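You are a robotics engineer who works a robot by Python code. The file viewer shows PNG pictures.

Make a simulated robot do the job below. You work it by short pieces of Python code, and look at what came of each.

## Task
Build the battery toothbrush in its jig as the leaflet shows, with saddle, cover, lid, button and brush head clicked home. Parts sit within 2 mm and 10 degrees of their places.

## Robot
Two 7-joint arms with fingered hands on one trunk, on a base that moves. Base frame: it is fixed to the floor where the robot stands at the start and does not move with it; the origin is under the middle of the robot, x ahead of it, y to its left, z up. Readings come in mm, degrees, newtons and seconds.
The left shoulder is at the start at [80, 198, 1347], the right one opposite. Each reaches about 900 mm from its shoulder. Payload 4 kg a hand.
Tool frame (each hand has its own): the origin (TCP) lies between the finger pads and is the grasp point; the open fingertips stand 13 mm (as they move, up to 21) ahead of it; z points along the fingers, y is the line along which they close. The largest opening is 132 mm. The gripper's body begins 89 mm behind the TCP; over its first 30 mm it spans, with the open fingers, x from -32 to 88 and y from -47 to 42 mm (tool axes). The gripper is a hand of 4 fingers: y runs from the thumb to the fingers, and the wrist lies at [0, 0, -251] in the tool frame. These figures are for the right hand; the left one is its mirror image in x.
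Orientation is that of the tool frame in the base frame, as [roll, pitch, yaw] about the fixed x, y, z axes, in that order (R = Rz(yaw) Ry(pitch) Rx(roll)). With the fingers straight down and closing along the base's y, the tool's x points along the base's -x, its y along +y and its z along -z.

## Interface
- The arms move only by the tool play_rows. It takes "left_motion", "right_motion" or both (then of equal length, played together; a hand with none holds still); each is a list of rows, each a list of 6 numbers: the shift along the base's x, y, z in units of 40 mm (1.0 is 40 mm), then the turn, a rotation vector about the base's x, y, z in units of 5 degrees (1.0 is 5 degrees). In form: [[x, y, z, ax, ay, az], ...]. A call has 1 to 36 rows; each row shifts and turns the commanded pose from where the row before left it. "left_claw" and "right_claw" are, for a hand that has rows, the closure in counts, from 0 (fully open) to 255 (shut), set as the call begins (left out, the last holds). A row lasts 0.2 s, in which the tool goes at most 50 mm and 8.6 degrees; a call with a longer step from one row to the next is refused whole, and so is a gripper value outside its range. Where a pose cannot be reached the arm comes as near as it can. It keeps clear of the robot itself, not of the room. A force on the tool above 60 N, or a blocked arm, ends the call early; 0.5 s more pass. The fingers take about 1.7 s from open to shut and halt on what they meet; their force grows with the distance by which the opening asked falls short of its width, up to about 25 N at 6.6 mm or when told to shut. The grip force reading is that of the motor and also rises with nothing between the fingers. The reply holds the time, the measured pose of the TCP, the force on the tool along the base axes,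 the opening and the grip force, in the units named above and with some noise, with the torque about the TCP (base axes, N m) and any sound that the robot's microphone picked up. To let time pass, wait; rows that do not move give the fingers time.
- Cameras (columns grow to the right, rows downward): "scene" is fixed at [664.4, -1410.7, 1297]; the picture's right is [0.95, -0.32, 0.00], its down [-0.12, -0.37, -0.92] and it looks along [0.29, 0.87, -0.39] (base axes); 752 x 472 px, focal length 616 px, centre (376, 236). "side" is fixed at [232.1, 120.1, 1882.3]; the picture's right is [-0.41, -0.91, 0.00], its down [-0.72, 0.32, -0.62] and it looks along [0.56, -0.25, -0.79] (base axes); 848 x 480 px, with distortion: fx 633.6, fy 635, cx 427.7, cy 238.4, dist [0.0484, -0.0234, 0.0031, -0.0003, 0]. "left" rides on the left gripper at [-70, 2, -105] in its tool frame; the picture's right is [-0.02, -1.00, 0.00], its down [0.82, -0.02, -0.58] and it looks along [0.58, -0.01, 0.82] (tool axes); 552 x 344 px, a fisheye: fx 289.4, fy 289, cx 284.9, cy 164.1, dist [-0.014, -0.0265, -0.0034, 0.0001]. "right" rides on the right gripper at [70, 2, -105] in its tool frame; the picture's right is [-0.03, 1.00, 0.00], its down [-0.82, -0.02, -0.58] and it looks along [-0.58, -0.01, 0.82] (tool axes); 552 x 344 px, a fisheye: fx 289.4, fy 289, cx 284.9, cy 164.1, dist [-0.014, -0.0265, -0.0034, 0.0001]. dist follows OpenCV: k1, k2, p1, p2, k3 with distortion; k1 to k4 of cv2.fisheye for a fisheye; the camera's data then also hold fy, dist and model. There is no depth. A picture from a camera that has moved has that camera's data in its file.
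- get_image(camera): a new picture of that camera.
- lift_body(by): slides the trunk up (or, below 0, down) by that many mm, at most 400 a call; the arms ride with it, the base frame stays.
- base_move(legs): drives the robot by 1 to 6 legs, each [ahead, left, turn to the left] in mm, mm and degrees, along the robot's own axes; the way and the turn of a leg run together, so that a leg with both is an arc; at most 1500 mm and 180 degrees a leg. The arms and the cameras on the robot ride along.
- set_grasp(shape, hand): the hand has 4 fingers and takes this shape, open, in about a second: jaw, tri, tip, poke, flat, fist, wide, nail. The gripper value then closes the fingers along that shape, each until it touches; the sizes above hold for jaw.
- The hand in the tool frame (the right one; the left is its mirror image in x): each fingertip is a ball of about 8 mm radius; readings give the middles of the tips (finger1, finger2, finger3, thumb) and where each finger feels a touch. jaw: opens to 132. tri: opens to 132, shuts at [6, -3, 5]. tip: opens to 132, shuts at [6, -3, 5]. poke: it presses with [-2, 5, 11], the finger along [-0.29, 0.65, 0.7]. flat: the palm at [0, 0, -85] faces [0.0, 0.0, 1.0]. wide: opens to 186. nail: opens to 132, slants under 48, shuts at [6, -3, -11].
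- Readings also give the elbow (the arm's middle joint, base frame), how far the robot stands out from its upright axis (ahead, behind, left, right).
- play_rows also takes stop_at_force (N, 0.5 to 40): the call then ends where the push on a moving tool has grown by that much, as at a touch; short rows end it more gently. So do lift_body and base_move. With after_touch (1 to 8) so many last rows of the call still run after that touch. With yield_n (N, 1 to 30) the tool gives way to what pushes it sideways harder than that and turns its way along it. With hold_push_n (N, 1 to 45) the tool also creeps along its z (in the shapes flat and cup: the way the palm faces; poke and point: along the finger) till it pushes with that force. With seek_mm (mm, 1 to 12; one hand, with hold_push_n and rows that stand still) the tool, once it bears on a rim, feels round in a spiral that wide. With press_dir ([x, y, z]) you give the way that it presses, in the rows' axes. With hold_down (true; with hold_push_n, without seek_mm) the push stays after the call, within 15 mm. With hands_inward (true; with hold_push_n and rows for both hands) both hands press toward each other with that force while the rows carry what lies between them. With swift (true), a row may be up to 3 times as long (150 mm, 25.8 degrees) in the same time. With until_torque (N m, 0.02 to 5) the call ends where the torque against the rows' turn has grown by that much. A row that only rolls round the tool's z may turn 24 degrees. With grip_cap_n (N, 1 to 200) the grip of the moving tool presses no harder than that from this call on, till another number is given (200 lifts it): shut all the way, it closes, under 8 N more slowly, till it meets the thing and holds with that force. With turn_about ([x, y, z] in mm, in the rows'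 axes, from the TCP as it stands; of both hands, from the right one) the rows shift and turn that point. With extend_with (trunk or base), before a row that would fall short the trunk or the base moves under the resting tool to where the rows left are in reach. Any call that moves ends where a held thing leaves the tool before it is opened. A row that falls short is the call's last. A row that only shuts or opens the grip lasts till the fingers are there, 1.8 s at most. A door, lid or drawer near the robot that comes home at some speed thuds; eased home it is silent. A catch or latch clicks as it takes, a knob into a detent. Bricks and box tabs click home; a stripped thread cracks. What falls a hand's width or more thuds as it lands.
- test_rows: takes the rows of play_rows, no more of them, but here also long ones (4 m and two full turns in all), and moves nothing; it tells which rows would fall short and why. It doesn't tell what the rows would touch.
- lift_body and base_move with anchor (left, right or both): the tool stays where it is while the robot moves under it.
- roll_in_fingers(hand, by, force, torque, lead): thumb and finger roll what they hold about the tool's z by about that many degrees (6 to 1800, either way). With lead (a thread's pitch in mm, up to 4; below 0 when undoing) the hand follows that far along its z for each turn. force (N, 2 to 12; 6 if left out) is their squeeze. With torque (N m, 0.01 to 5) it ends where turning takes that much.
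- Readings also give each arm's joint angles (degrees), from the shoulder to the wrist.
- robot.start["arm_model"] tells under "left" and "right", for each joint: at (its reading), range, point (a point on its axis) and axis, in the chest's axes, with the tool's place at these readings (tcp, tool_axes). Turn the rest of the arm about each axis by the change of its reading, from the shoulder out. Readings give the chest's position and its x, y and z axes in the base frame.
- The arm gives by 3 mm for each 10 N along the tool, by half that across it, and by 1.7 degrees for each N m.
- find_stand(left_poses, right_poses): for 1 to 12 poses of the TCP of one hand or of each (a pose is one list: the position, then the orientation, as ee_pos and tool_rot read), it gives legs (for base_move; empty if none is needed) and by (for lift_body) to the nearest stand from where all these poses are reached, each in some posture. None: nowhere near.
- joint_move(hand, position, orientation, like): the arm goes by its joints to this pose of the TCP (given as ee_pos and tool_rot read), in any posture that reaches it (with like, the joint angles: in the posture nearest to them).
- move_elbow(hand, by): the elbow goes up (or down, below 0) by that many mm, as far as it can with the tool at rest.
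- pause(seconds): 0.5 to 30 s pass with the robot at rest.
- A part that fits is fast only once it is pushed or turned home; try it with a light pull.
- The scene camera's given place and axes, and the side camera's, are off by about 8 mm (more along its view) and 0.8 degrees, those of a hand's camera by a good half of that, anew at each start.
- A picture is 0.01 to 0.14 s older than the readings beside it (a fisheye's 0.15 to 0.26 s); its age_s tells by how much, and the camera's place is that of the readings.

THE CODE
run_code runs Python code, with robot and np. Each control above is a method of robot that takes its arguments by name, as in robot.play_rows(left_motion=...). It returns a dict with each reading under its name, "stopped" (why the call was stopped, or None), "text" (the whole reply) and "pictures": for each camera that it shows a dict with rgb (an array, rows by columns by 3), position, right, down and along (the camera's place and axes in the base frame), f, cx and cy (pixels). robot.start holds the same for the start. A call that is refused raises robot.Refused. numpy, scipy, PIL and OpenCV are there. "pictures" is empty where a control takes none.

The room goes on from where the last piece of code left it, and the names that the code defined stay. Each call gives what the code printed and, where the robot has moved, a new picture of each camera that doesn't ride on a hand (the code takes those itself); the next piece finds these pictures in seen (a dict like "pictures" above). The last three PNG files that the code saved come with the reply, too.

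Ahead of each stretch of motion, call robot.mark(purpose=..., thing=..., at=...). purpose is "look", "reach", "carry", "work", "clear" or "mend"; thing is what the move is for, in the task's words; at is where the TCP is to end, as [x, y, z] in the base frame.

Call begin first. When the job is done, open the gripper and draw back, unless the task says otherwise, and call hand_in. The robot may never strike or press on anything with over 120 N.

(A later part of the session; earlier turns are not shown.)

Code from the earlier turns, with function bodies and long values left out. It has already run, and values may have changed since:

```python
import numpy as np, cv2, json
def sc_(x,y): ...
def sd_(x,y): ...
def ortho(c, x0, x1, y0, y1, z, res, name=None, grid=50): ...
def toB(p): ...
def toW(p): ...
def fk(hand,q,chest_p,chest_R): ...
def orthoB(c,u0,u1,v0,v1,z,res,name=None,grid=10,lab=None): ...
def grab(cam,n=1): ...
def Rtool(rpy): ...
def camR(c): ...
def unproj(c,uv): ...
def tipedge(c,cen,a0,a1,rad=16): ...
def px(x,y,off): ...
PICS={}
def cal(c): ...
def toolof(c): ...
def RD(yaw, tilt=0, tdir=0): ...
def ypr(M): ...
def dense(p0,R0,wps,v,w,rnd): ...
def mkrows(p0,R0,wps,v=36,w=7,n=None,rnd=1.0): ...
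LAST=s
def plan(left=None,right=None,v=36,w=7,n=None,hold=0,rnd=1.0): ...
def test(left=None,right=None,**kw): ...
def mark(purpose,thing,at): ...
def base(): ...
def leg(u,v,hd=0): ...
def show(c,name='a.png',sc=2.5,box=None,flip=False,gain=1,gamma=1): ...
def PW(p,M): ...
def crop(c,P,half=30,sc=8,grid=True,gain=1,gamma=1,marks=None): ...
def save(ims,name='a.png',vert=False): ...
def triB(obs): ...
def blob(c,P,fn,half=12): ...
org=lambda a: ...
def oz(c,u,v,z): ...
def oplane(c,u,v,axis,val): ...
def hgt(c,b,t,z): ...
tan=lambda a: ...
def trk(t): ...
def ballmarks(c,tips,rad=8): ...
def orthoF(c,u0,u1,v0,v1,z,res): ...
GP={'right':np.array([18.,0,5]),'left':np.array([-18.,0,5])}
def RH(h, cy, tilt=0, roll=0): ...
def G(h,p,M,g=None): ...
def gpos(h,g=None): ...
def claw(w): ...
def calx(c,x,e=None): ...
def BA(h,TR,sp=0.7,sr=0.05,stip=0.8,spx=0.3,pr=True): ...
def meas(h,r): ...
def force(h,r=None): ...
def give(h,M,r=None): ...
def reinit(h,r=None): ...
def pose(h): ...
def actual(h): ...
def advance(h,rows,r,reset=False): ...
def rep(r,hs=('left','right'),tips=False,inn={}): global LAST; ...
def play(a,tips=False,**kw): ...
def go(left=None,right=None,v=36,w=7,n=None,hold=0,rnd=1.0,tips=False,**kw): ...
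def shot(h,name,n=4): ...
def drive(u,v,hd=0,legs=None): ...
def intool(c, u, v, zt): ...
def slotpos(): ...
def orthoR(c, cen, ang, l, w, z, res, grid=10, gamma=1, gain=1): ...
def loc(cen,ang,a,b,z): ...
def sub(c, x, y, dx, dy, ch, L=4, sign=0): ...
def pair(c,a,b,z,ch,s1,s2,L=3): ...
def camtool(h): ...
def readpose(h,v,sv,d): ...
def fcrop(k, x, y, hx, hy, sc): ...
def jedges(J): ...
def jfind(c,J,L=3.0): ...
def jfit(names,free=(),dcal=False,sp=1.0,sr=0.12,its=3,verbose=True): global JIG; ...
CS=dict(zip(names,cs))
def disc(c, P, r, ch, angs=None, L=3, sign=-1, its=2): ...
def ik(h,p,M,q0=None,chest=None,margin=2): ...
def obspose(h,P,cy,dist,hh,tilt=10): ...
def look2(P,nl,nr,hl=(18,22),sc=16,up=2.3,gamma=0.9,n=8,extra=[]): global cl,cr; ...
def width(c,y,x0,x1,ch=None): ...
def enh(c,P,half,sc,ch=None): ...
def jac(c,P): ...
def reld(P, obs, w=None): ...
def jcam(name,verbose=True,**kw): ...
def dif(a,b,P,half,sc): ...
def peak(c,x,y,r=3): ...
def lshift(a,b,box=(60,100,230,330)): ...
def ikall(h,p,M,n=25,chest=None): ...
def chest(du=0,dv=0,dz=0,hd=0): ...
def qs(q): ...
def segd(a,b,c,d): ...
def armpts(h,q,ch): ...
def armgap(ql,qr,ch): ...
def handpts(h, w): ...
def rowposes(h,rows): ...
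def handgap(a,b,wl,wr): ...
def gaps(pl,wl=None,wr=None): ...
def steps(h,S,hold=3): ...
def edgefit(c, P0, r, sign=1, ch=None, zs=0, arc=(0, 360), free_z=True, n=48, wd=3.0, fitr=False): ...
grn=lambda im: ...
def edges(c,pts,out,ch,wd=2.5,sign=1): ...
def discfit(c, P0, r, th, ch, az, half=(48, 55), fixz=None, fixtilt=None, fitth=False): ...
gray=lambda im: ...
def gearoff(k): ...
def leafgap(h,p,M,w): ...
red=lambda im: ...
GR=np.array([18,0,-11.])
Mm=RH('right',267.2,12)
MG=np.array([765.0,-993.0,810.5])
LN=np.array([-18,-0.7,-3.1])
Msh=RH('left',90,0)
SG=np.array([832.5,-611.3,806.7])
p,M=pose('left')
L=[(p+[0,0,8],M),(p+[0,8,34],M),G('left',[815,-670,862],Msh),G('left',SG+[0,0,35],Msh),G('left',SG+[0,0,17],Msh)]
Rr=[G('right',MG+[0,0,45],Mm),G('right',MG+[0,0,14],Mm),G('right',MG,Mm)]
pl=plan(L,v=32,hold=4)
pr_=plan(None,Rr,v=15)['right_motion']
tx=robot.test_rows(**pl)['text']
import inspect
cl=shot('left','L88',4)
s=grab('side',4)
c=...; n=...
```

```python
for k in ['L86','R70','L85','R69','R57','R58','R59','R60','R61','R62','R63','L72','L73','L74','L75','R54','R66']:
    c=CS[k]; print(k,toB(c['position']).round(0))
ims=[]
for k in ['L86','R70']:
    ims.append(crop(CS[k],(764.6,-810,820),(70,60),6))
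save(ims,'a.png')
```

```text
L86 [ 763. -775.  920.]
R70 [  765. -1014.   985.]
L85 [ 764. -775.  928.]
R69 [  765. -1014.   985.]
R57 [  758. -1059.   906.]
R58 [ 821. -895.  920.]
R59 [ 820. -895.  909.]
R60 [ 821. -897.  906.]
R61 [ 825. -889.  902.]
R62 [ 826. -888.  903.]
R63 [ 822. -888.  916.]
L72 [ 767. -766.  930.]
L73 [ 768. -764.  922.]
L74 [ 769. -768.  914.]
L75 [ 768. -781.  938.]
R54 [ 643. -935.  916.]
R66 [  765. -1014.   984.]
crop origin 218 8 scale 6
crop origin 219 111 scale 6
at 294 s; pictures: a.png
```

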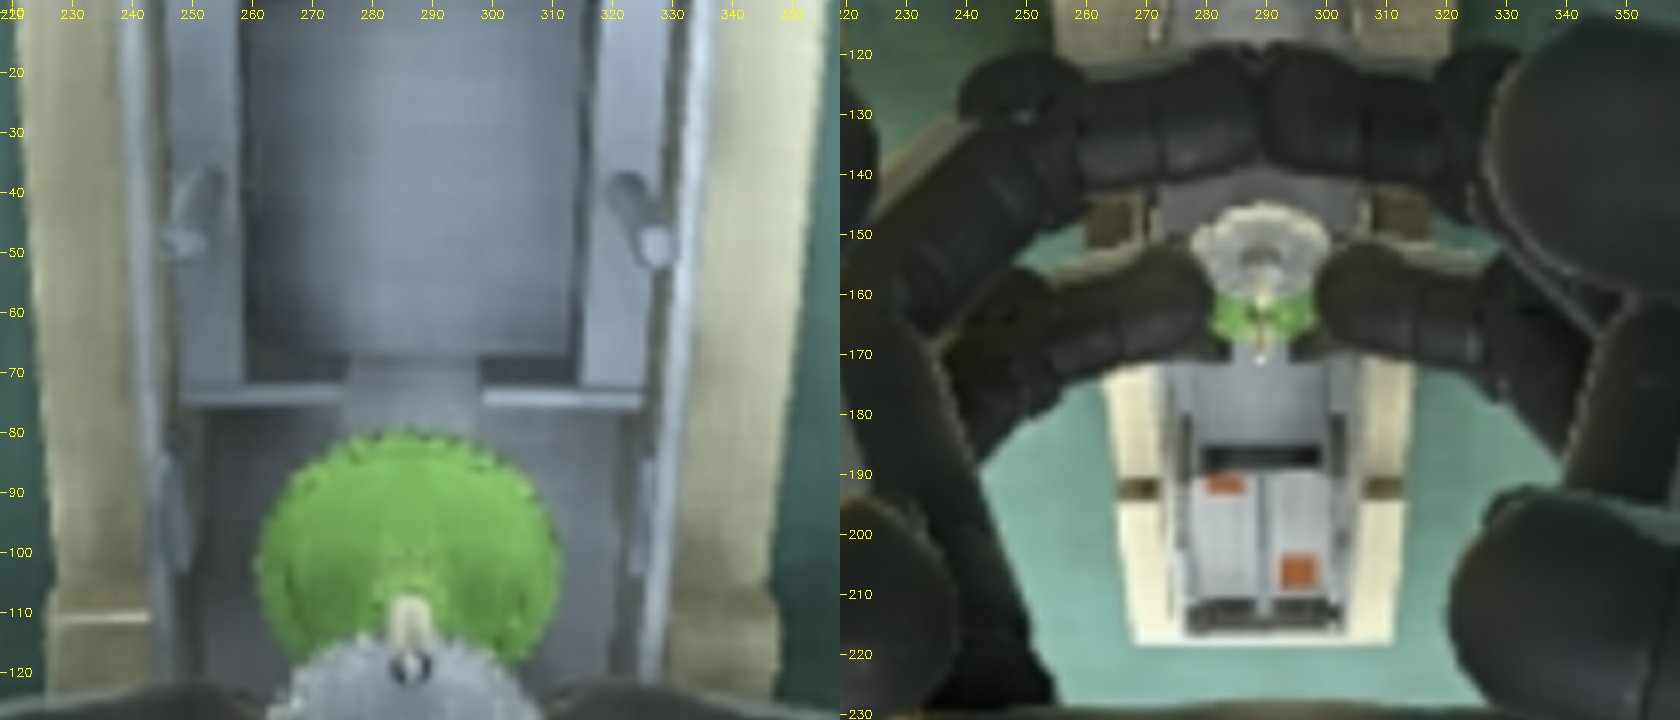

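```python
ims=[]
for k,z in (('L75',822),('L72',822),('L72',814.5),('R58',822)):
    ims.append(orthoR(CS[k],(764.6,-800),90,(-40,35),(-20,20),z,0.1,grid=5))
save(ims,'a.png')
c=CS['L75']; save([cv2.resize(c['rgb'],None,fx=2.6,fy=2.6,interpolation=cv2.INTER_CUBIC)],'b.png')
c=CS['R58']; save([cv2.resize(c['rgb'],None,fx=2.6,fy=2.6,interpolation=cv2.INTER_CUBIC)],'c.png')
```

```text
at 294 s; pictures: a.png, b.png, c.png
```

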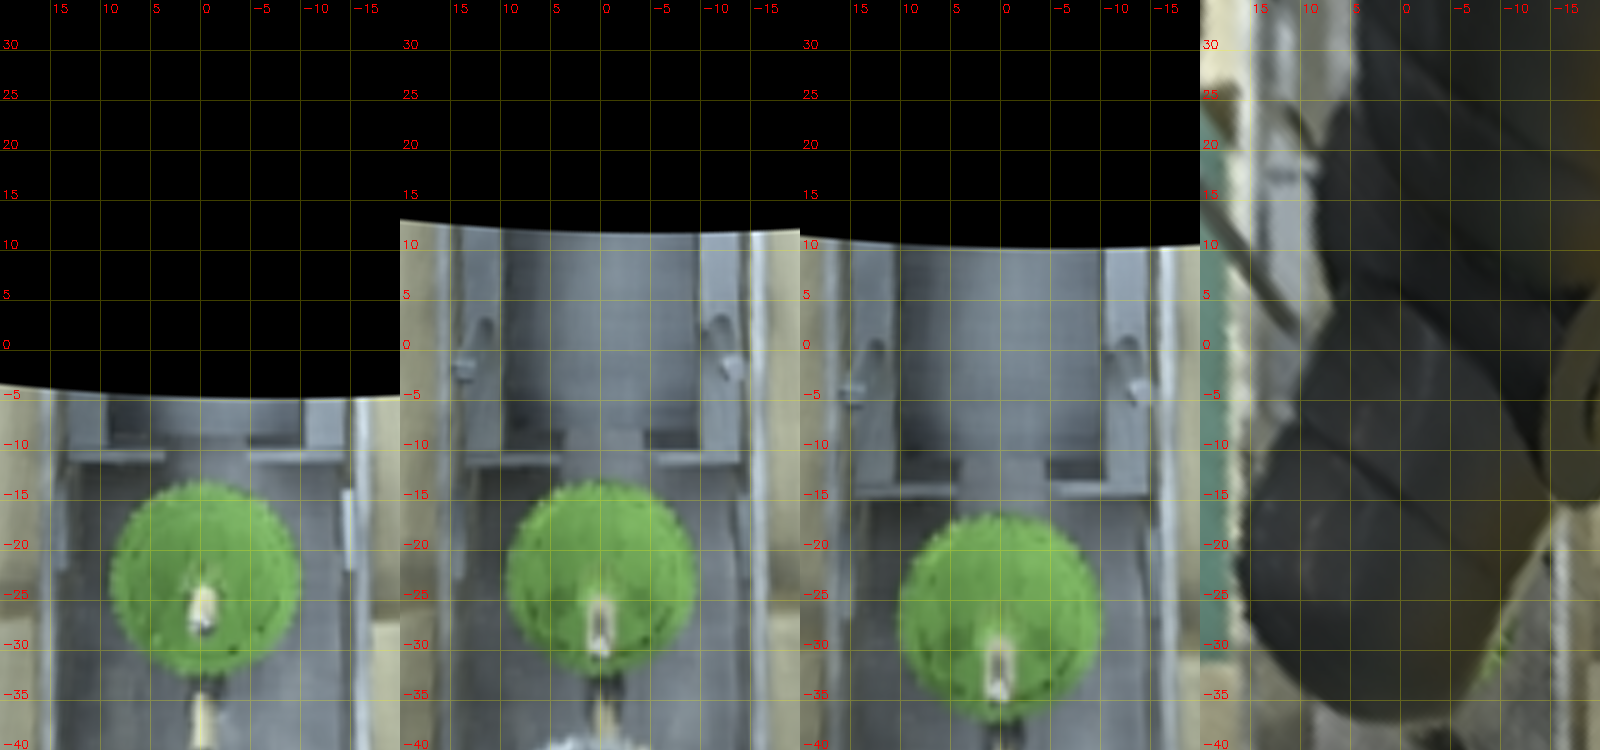

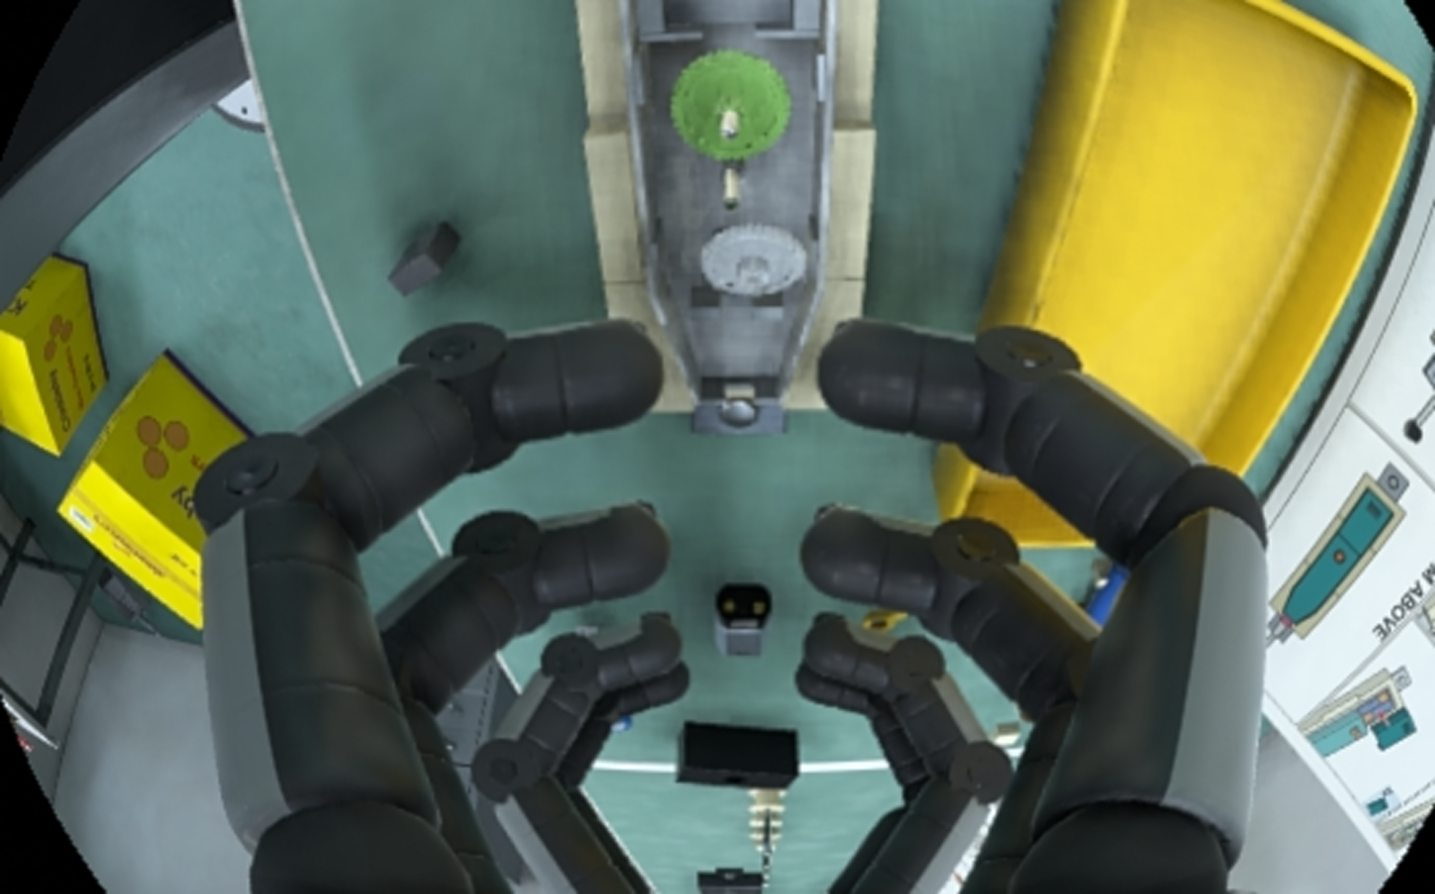

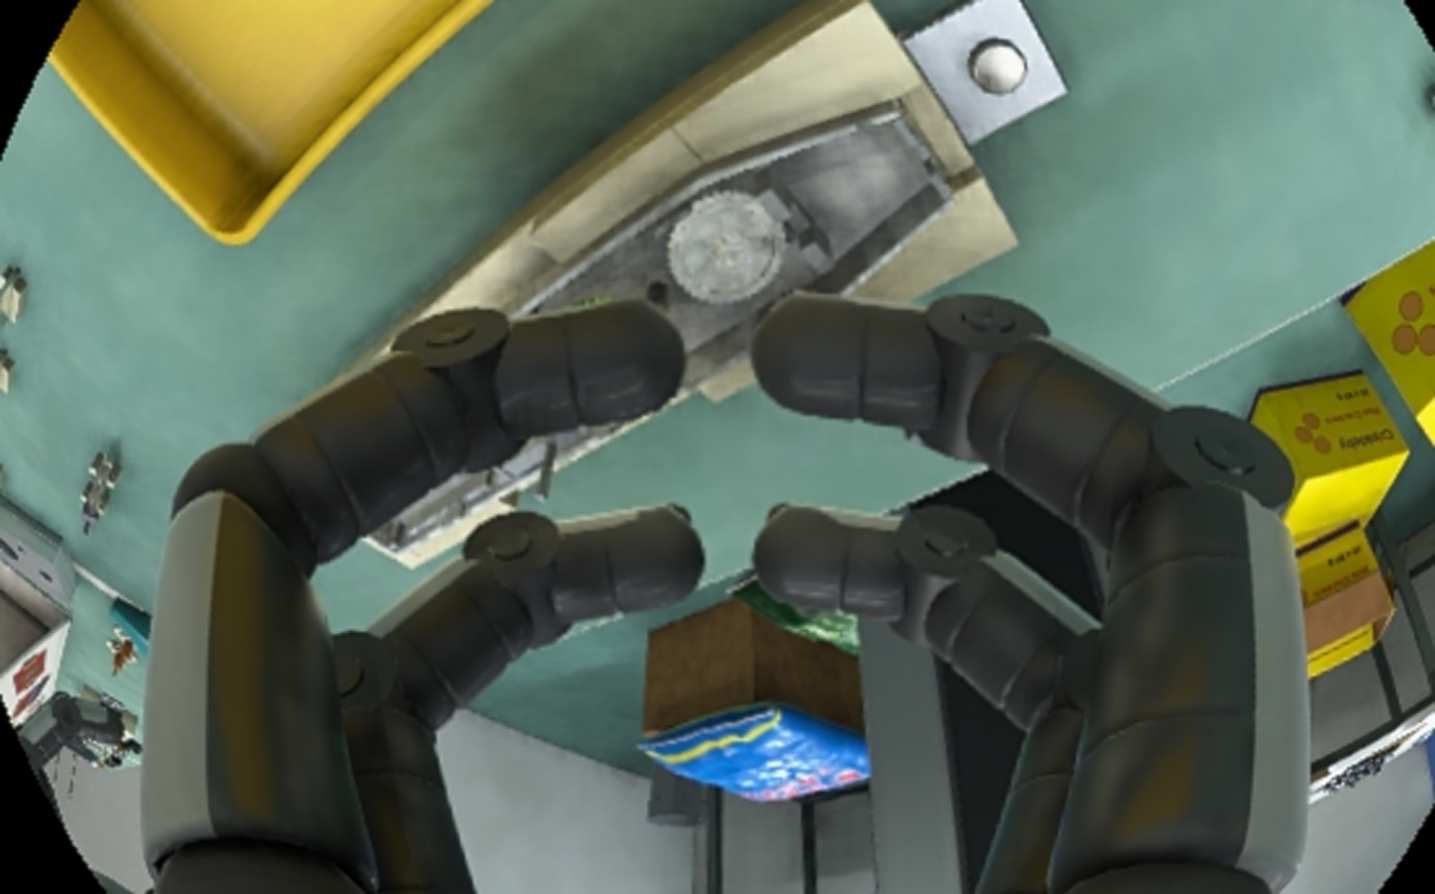

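```python
ims=[]
for k,z in (('L86',821),('L86',835),('R70',821),('R70',835)):
    ims.append(orthoR(CS[k],(764.6,-800),90,(-40,35),(-20,20),z,0.1,grid=5))
save(ims,'a.png')
ims=[]
for k in ['R54','R57']:
    ims.append(crop(CS[k],(764.6,-800,822),(40,35),10))
save(ims,'b.png')
for k in CS: print(k,toB(CS[k]['position']).round(0),end='; ')
```

```text
crop origin 276 159 scale 10
crop origin 251 253 scale 10
R13 [  761. -1055.   889.]; R14 [  763. -1027.   966.]; R15 [  762. -1028.   965.]; R16 [  762. -1028.   965.]; R17 [  762. -1028.   966.]; R18 [ 707. -830.  943.]; L10 [ 764. -724.  927.]; L11 [ 762. -725.  913.]; L12 [ 761. -725.  957.]; L13 [ 780. -484.  954.]; L23 [ 860. -777.  872.]; R19 [ 656. -908.  945.]; L24 [ 859. -778.  867.]; R20 [ 656. -909.  945.]; L25 [ 857. -778.  866.]; R21 [ 656. -909.  945.]; L26 [ 857. -778.  866.]; R22 [ 656. -909.  945.]; L27 [ 858. -777.  862.]; R23 [ 656. -909.  945.]; L28 [ 859. -778.  859.]; R24 [ 656. -909.  944.]; L29 [ 859. -777.  858.]; R25 [ 656. -908.  945.]; L33 [ 857. -765.  867.]; R26 [ 656. -909.  945.]; L34 [ 858. -765.  863.]; R27 [ 656. -909.  945.]; L35 [ 865. -782.  868.]; R28 [ 656. -909.  945.]; L36 [ 867. -781.  861.]; R29 [ 656. -909.  944.]; L37 [ 865. -779.  861.]; R30 [ 656. -909.  944.]; L38 [ 866. -781.  861.]; R31 [ 656. -909.  945.]; L39 [ 866. -781.  860.]; R32 [ 656. -909.  945.]; L40 [ 864. -781.  870.]; R33 [ 656. -909.  945.]; L41 [ 864. -781.  870.]; R34 [ 656. -909.  945.]; L42 [ 863. -783.  862.]; R35 [ 656. -909.  945.]; L50 [ 776. -734.  911.]; R41 [ 642. -936.  915.]; L51 [ 776. -733.  904.]; R42 [ 643. -936.  916.]; L52 [ 777. -735.  902.]; R43 [ 642. -936.  916.]; L53 [ 777. -735.  905.]; R44 [ 643. -936.  916.]; L54 [ 775. -733.  899.]; R45 [ 643. -936.  916.]; L55 [ 775. -734.  898.];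 R46 [ 642. -935.  916.]; R47 [ 642. -935.  916.]; L60 [ 765. -748.  921.]; R48 [ 642. -936.  916.]; L61 [ 766. -756.  925.]; R49 [ 642. -936.  916.]; L62 [ 765. -755.  925.]; R50 [ 642. -936.  916.]; L63 [ 765. -754.  925.]; R51 [ 642. -936.  916.]; L64 [ 764. -754.  924.]; R52 [ 642. -936.  916.]; L65 [ 764. -750.  916.]; R53 [ 642. -936.  916.]; R54 [ 643. -935.  916.]; L72 [ 767. -766.  930.]; L73 [ 768. -764.  922.]; L74 [ 769. -768.  914.]; L75 [ 768. -781.  938.]; R57 [  758. -1059.   906.]; R58 [ 821. -895.  920.]; R59 [ 820. -895.  909.]; R60 [ 821. -897.  906.]; R61 [ 825. -889.  902.]; R62 [ 826. -888.  903.]; R63 [ 822. -888.  916.]; R66 [  765. -1014.   984.]; L83 [ 765. -774.  933.]; R67 [  765. -1014.   985.]; L84 [ 764. -774.  929.]; R68 [  765. -1014.   985.]; L85 [ 764. -775.  928.]; R69 [  765. -1014.   985.]; L86 [ 763. -775.  920.]; R70 [  765. -1014.   985.];
at 294 s; pictures: a.png, b.png
```

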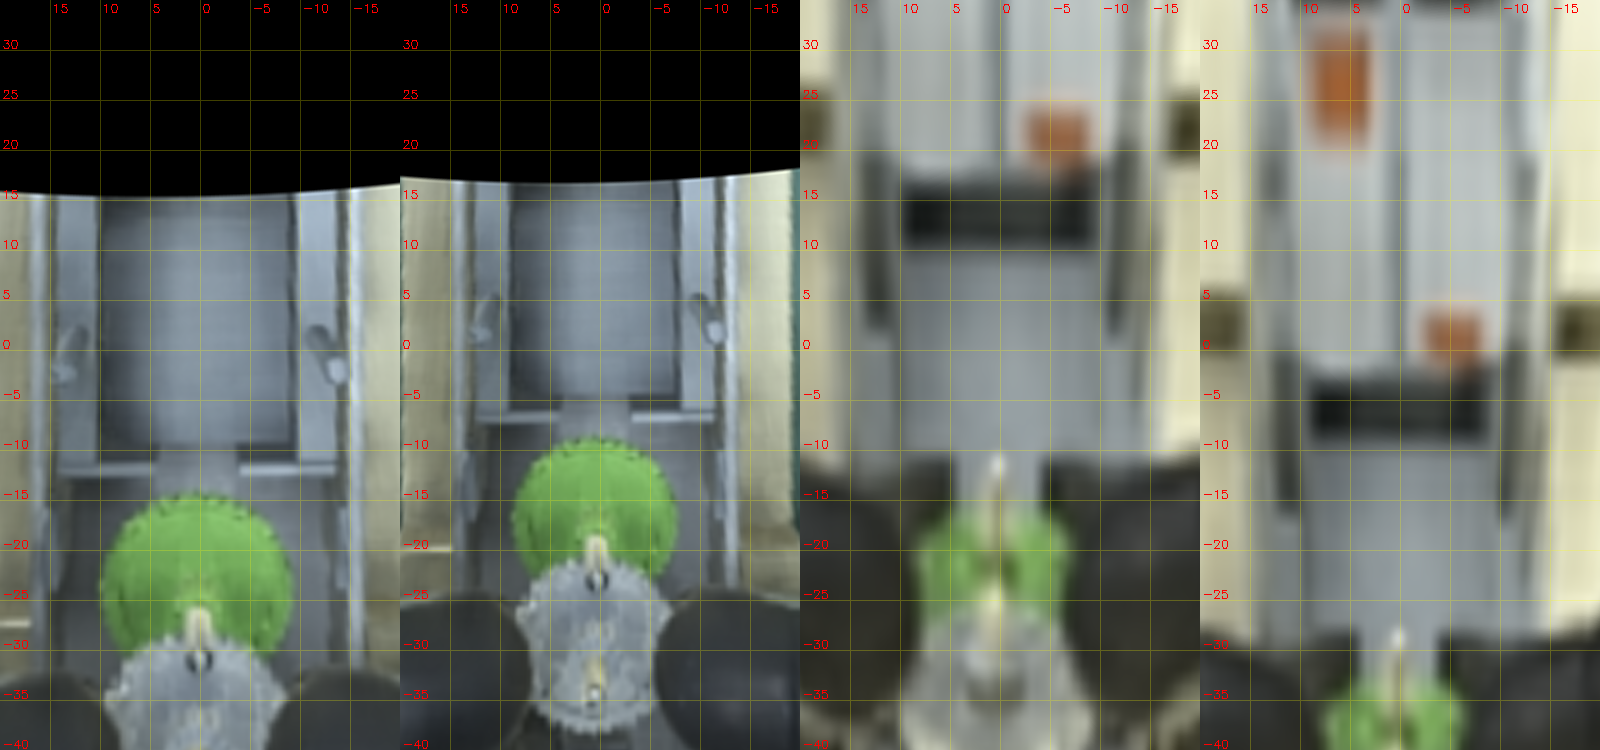

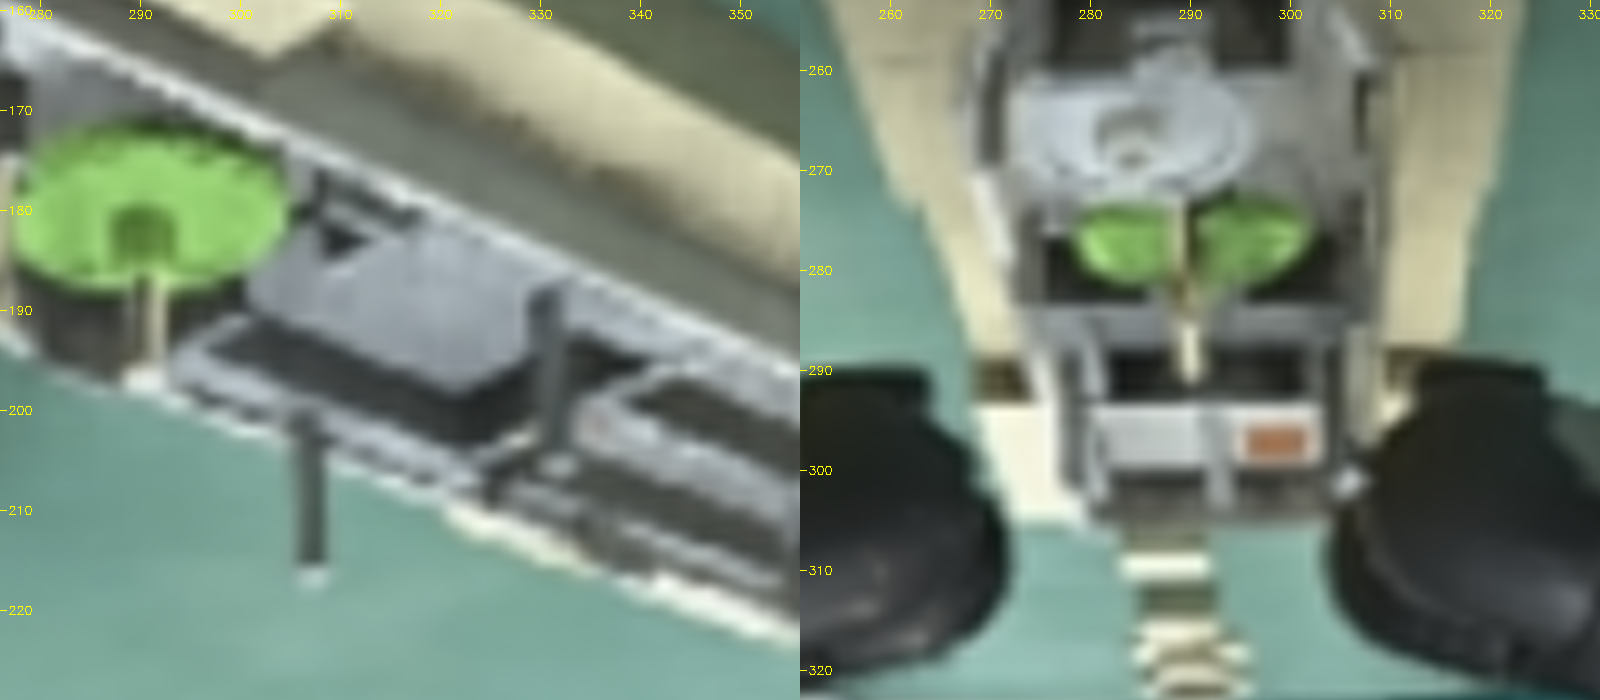

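```python
ims=[]
for k,z in (('R54',821.5),('R53',821.5),('L11',821.5),('L12',821.5)):
    ims.append(orthoR(CS[k],(764.6,-800),90,(-30,45),(-20,20),z,0.1,grid=5))
save(ims,'a.png')
c=cal(PICS['R72'])
ims=[orthoR(c,(764.8,-1000),87.2,(-30,25),(-20,20),z,0.08,grid=5) for z in (814,806.7)]
save(ims,'b.png')
print(toB(c['position']))
```

```text
[  757.15 -1058.55   882.82]
at 294 s; pictures: a.png, b.png
```

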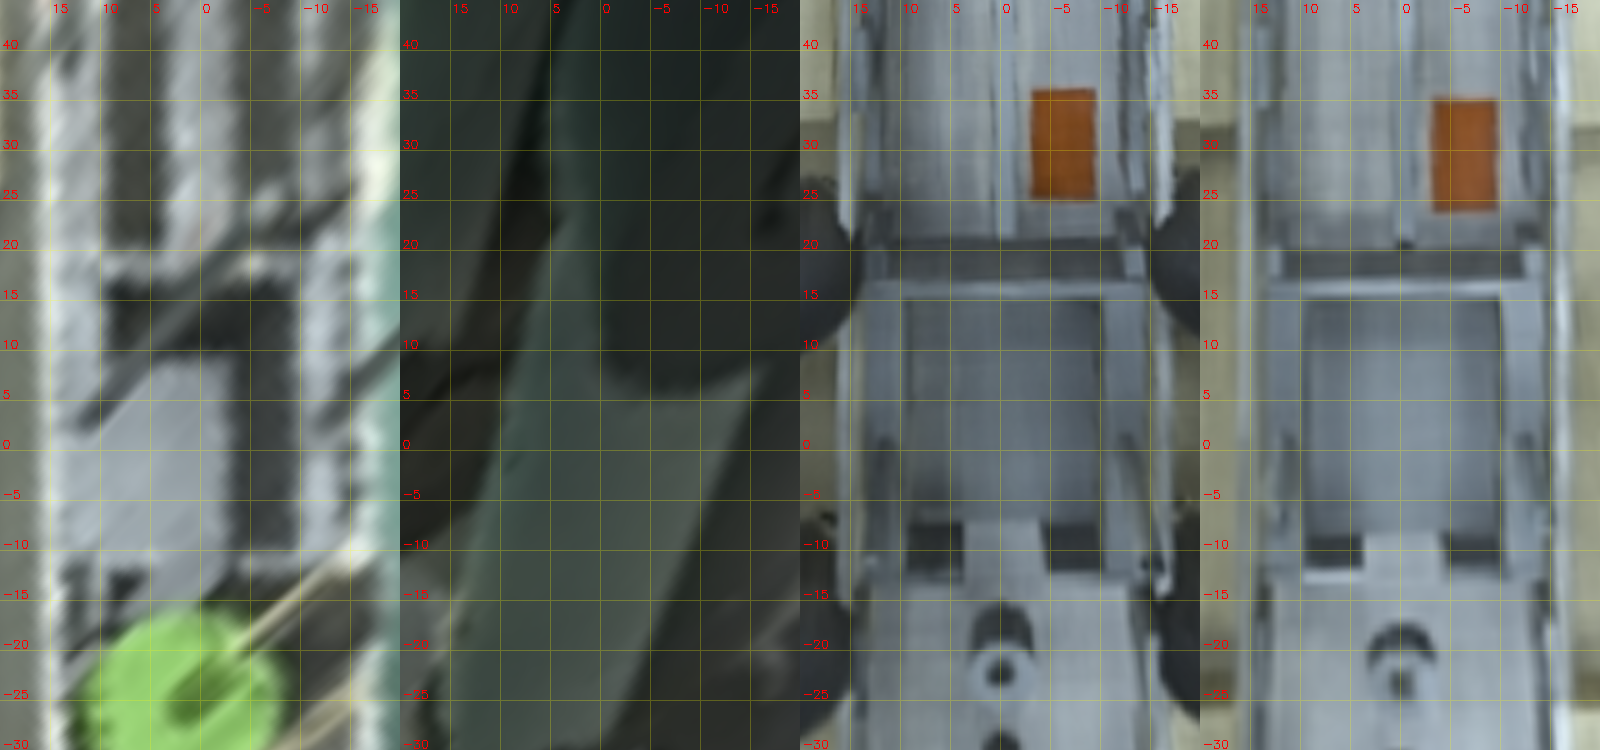

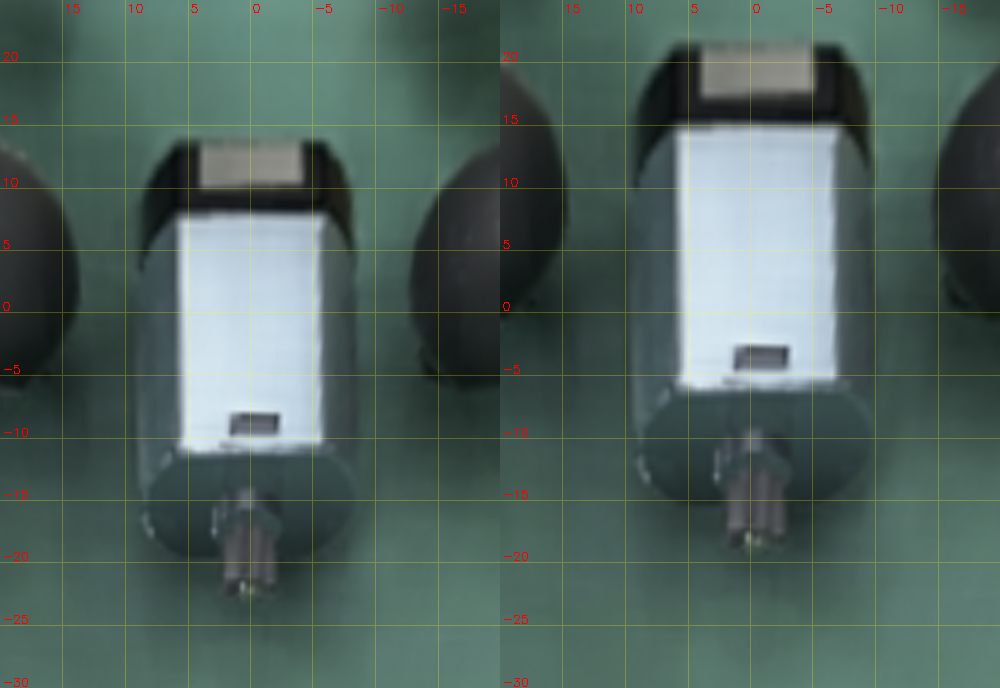

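```python
Mm2=RH('right',270,12)
wp=[G('right',(764.9,-990,846),Mm),G('right',(764.8,-960,853),Mm),G('right',(764.5,-810,853),Mm2),G('right',(764.5,-789.8,848),Mm2)]
pl=plan(right=wp,v=34,hold=3)
print(len(pl['right_motion']))
print(robot.test_rows(**pl)['text'][:400])
print(gaps(pl,19,19))
```

```text
12
every row is in reach
right fingertips at the last pose, as now bent (base frame): [[890.0, -619.0, 848.0], [883.0, -584.0, 855.0], [926.0, -575.0, 855.0], [933.0, -610.0, 847.0]]
[289, 278, 252, 219, 187, 154, 121, 95, 87, 87, 87, 87]
at 294 s; pictures: scene, side
```

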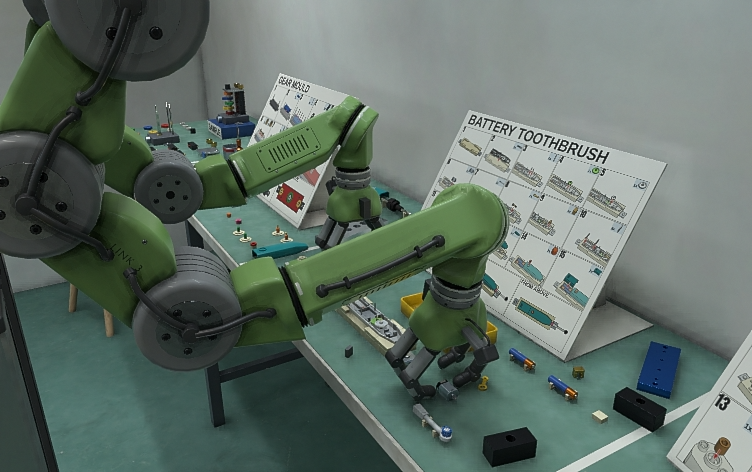

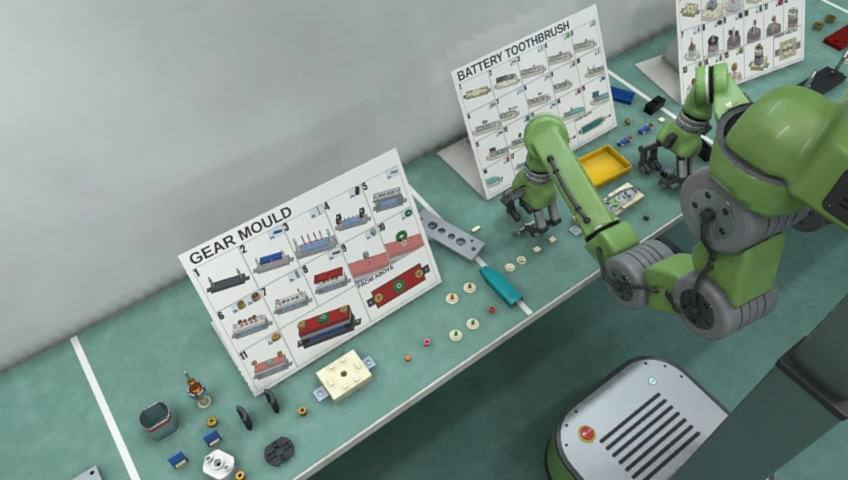

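```python
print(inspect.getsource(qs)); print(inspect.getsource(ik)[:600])
q=ik('right',*G('right',(764.5,-789.8,832),Mm2)); print(q)
try:
    ql=LAST['left_joint angles']; qr=q[0] if isinstance(q,tuple) else q
    print(armgap(np.array(ql),np.array(qr),chest()))
except Exception as e: print(e)
```

```text
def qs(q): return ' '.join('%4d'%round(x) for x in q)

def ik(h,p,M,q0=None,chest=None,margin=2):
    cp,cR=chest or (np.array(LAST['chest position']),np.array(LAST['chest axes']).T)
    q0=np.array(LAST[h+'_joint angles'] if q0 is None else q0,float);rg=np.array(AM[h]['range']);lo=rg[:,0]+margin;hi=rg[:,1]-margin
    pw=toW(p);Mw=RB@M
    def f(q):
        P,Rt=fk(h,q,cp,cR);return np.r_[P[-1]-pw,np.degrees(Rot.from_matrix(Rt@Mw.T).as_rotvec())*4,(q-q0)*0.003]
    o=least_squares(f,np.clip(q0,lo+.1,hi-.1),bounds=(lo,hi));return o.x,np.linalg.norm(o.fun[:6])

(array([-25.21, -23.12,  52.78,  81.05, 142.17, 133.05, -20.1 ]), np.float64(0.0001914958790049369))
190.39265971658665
at 294 s; pictures: none, as the robot has not moved
```

```python
mark('reach','motor',(764.9,-990,810.6))
play(steps('right',[[0.15,3.0,-0.3]],0))
play(steps('right',[[0,0,0]],0),right_claw=255,grip_cap_n=6)
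mark('carry','motor',(764.5,-789.8,848))
wp=[G('right',(764.9,-990,818),Mm),G('right',(764.9,-990,846),Mm),G('right',(764.8,-960,853),Mm),G('right',(764.5,-810,853),Mm2),G('right',(764.5,-789.8,848),Mm2)]
if 15<LAST['right_width']<21:
    play(steps('right',[[0,0,4],[0,0,8]],0))
    go(right=wp[1:],v=34,hold=3)
    shot('right','R73',4); c=jcam('R73')
    save([cv2.resize(c['rgb'],None,fx=2.6,fy=2.6,interpolation=cv2.INTER_CUBIC)],'a.png')
    print(c['tool'][0]+c['tool'][1]@GP['right'],ypr(c['tool'][1]))
```

```text
t 294.5 stopped None []
  right G [ 765.16 -990.02  810.33] ypr [-92.8   0.6  12.1] inn [-0.8, -0.0, -0.9] F [1.6 0.1 0.1] T [-0.03  0.01 -0.03] w 27.9 g 0.1 q [ 10 -34  58  81 142 136 -54] touch None
t 295.6 stopped None []
  right G [ 764.93 -990.03  810.31] ypr [-92.8   0.6  12.1] inn [-0.5, 0.3, -0.6] F [-0.  -0.3 -0.1] T [0.02 0.02 0.  ] w 12.6 g 0.0 q [ 10 -34  58  81 142 136 -54] touch None
at 296 s; pictures: scene, side
```

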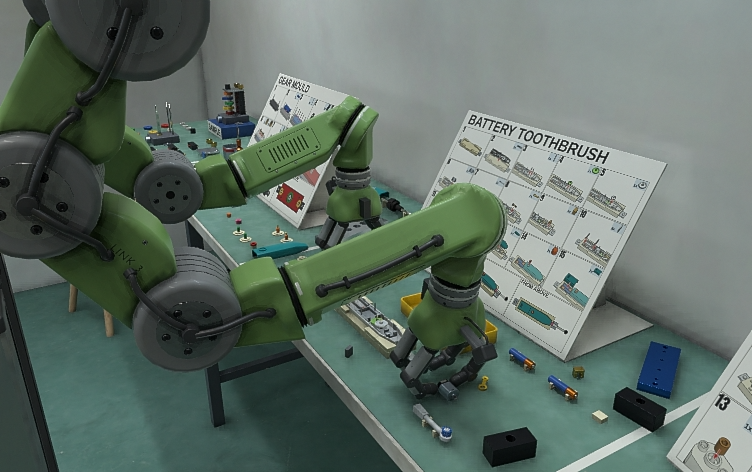

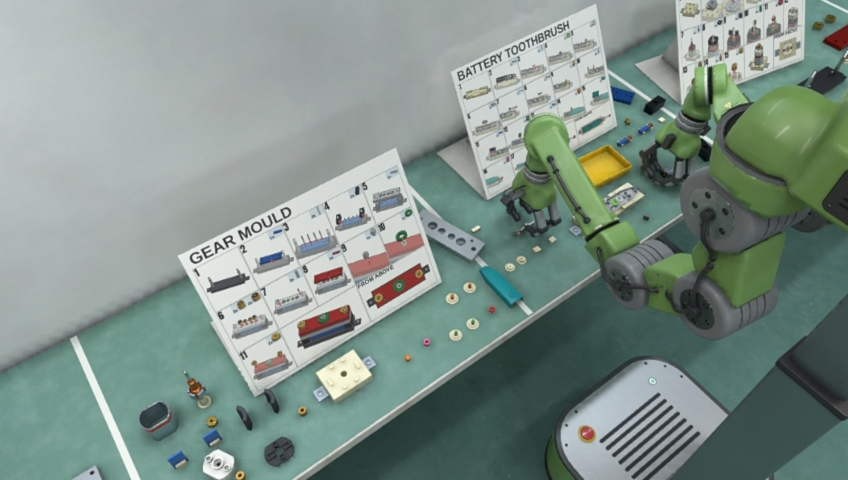

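```python
c=shot('right','R73',4)
save([cv2.resize(c['rgb'],None,fx=2.6,fy=2.6,interpolation=cv2.INTER_CUBIC)],'a.png')
print(LAST['right_fingertips'],LAST['text'])
```

```text
[[17.8, 16.4, -11.4], [-18.7, 9.1, -11.6], [-18.1, -8.9, -11.0], [17.5, -18.3, -11.5]] time: 295.6
left_ee_pos: [944.3, -442.2, 819.2]
left_tool_rot: [-179.8, -0.1, -78.1]
left_ft_force: [-0.4, -0.7, 0.7]
left_mean force: [-0.08, -0.18, 0.0]
left_ft_torque: [-0.01, 0.01, 0.02]
left_width: 19.0
left_grip_force: 0.0
left_shape: nail
left_fingertips: [[-17.4, 17.8, -10.6], [18.2, 17.9, -10.3], [18.1, -17.8, -10.7], [-18.4, -17.9, -10.6]]
left_joint angles: [-8.1, -15.9, 52.7, 72.6, 126.0, 140.3, -46.4]
left_elbow: [641.7, -463.0, 1006.1]
right_ee_pos: [950.4, -789.9, 803.4]
right_tool_rot: [-179.9, 12.2, -80.7]
right_ft_force: [0.5, 0.4, -0.3]
right_mean force: [0.06, -0.29, -0.07]
right_ft_torque: [0.02, 0.02, 0.0]
right_width: 12.6
right_grip_force: 0.0
right_shape: nail
right_fingertips: [[17.8, 16.4, -11.4], [-18.7, 9.1, -11.6], [-18.1, -8.9, -11.0], [17.5, -18.3, -11.5]]
right_joint angles: [10.0, -33.6, 58.3, 81.0, 141.9, 135.5, -54.1]
right_elbow: [652.2, -853.9, 1003.0]
right joints allow a turn about the tool's z of: [240.0, -70.0]
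trunk travel left (down, up): [-685.0, 155.0]
robot x, y, heading: [524.3, -676.7, 12.2]
stands out: [531.0, 275.0, 275.0, 319.0]
chest position: [524.8, -680.0, 1279.4]
chest axes: [[0.9772, 0.2122, -0.0015], [-0.2122, 0.9772, 0.0002], [0.0015, 0.0001, 1.0]]
at 296 s; pictures: a.png
```

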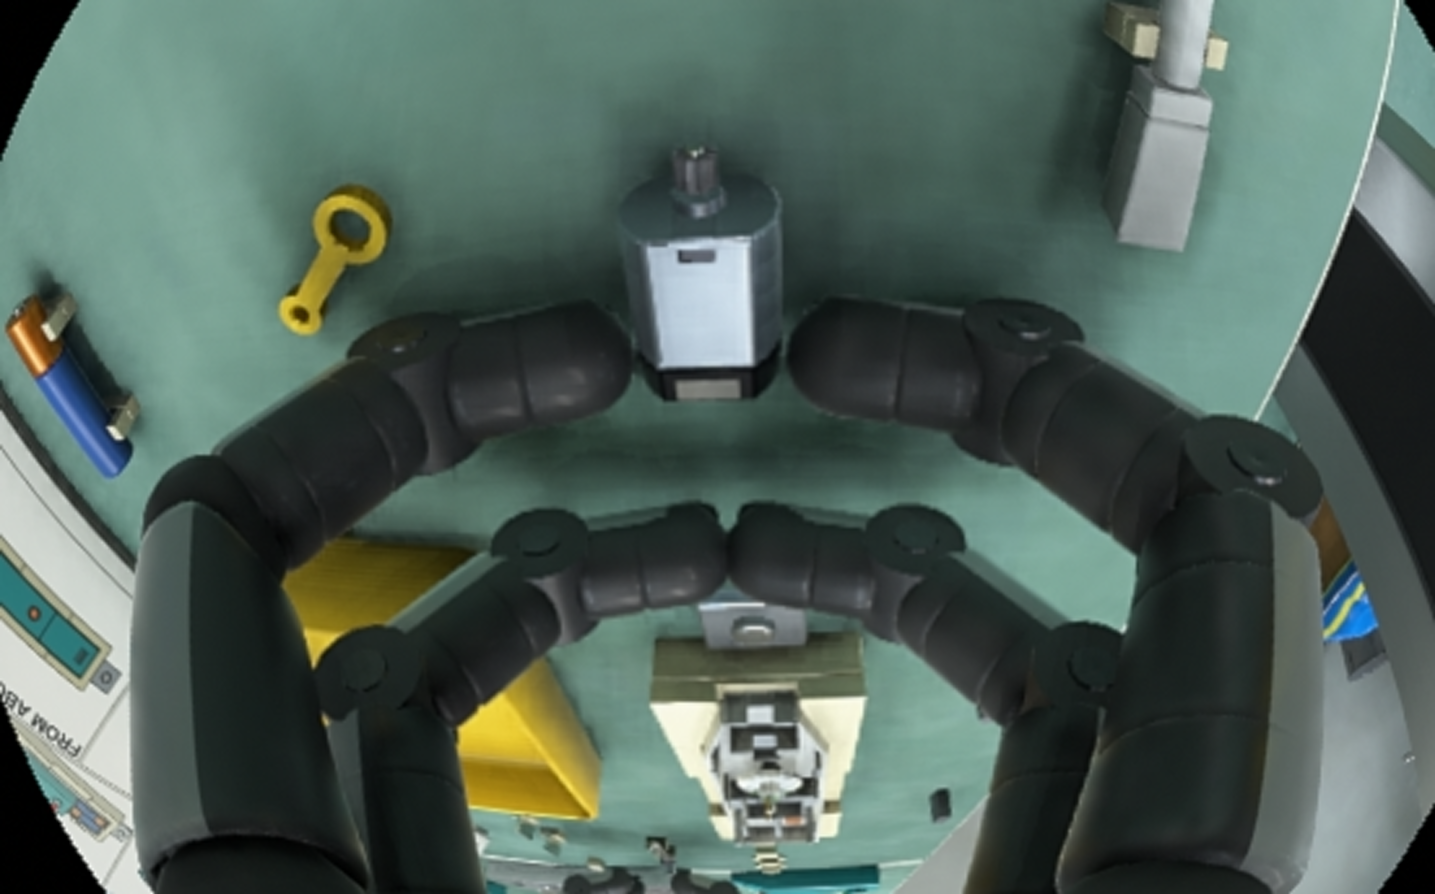

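```python
play(steps('right',[],2),tips=True)
if LAST['right_grip_force']>3:
    mark('carry','motor',(764.5,-789.8,848))
    play(steps('right',[[0,0,4],[0,0,8]],0))
    go(right=wp[1:],v=34,hold=3,tips=True)
    shot('right','R74',4); c=jcam('R74')
    save([cv2.resize(c['rgb'],None,fx=2.6,fy=2.6,interpolation=cv2.INTER_CUBIC)],'a.png')
    print(c['tool'][0]+c['tool'][1]@GP['right'],ypr(c['tool'][1]))
```

```text
t 296.6 stopped None []
  right G [ 764.93 -990.03  810.31] ypr [-92.8   0.6  12.1] inn [-0.5, 0.3, -0.5] F [0.  0.2 0.1] T [-0.02 -0.01  0.  ] w 6.8 g 6.1 q [ 10 -34  58  81 142 136 -54] touch [[17.7, 9.7, -11.3], None, None, [18.3, -9.1, -11.1]]
   tips [[18.3, 15.5, -11.1], [-18.7, 5.8, -11.0], [-18.3, -6.1, -11.0], [18.3, -15.2, -10.8]]
t 297.4 stopped None []
  right G [ 763.99 -989.8   821.98] ypr [-92.8   0.7  12.1] inn [-2.6, 0.6, -0.9] F [-0.9  0.8 -0.3] T [ 0.05 -0.03  0.  ] w 6.6 g 6.4 q [ 10 -35  60  81 140 138 -56] touch [[17.4, 9.8, -10.0], None, None, [17.8, -8.9, -11.3]]
t 299.9 stopped None []
  right G [ 765.08 -789.54  847.87] ypr [-90.3  -0.   11.9] inn [1.1, 0.4, -0.3] F [-0.4  0.2 -0.2] T [-0.03  0.01  0.  ] w 6.5 g 5.8 q [-25 -22  52  84 137 140 -24] touch [[18.0, 10.4, -9.9], None, None, [18.1, -9.0, -11.2]]
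   tips [[18.3, 15.5, -11.1], [-18.7, 5.8, -11.0], [-18.3, -6.1, -11.0], [18.3, -15.2, -10.8]]
R74 n 24 rms 0.34 dp [ 0.93 -0.88  0.3 ] dr [-0.09  0.02 -0.01]
[ 766.   -790.53  848.07] [-90.32  -0.03  11.86]
at 300 s; pictures: scene, side, a.png
```

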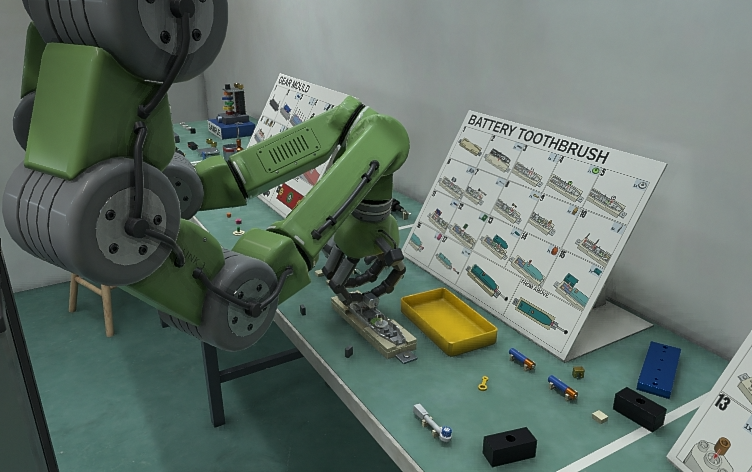

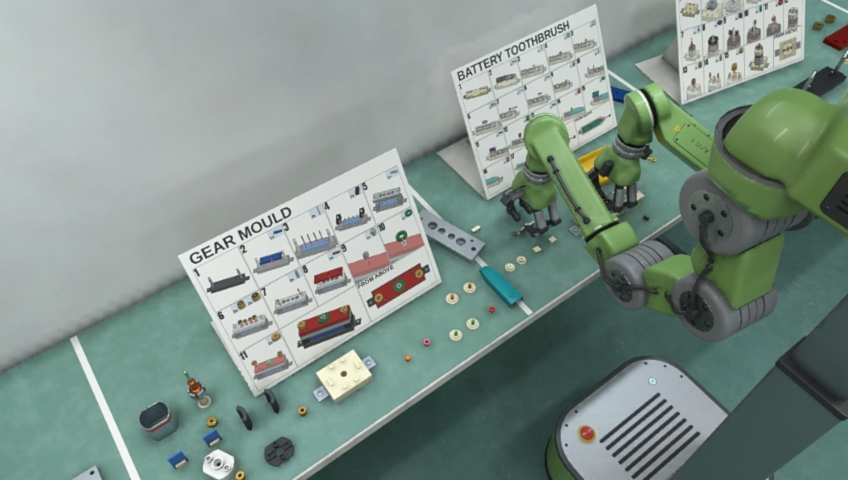

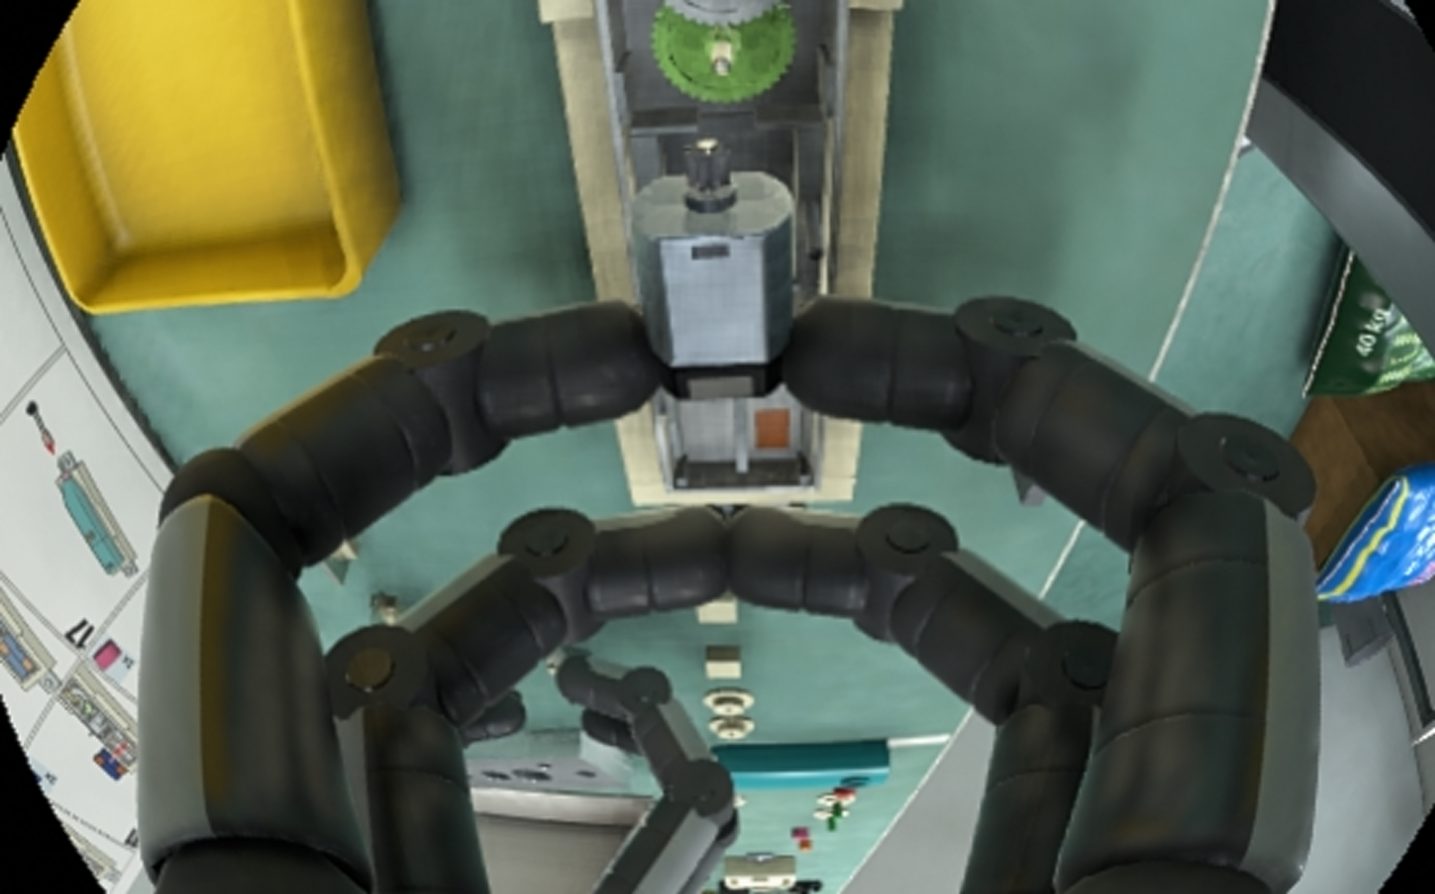

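```python
c=CS['R74']
ims=[orthoR(c,(764.6,-800),90,(-30,25),(-20,20),z,0.08,grid=5,gamma=0.8) for z in (851.7,844.6,821.5)]
save(ims,'a.png')
```

```text
at 300 s; pictures: a.png
```

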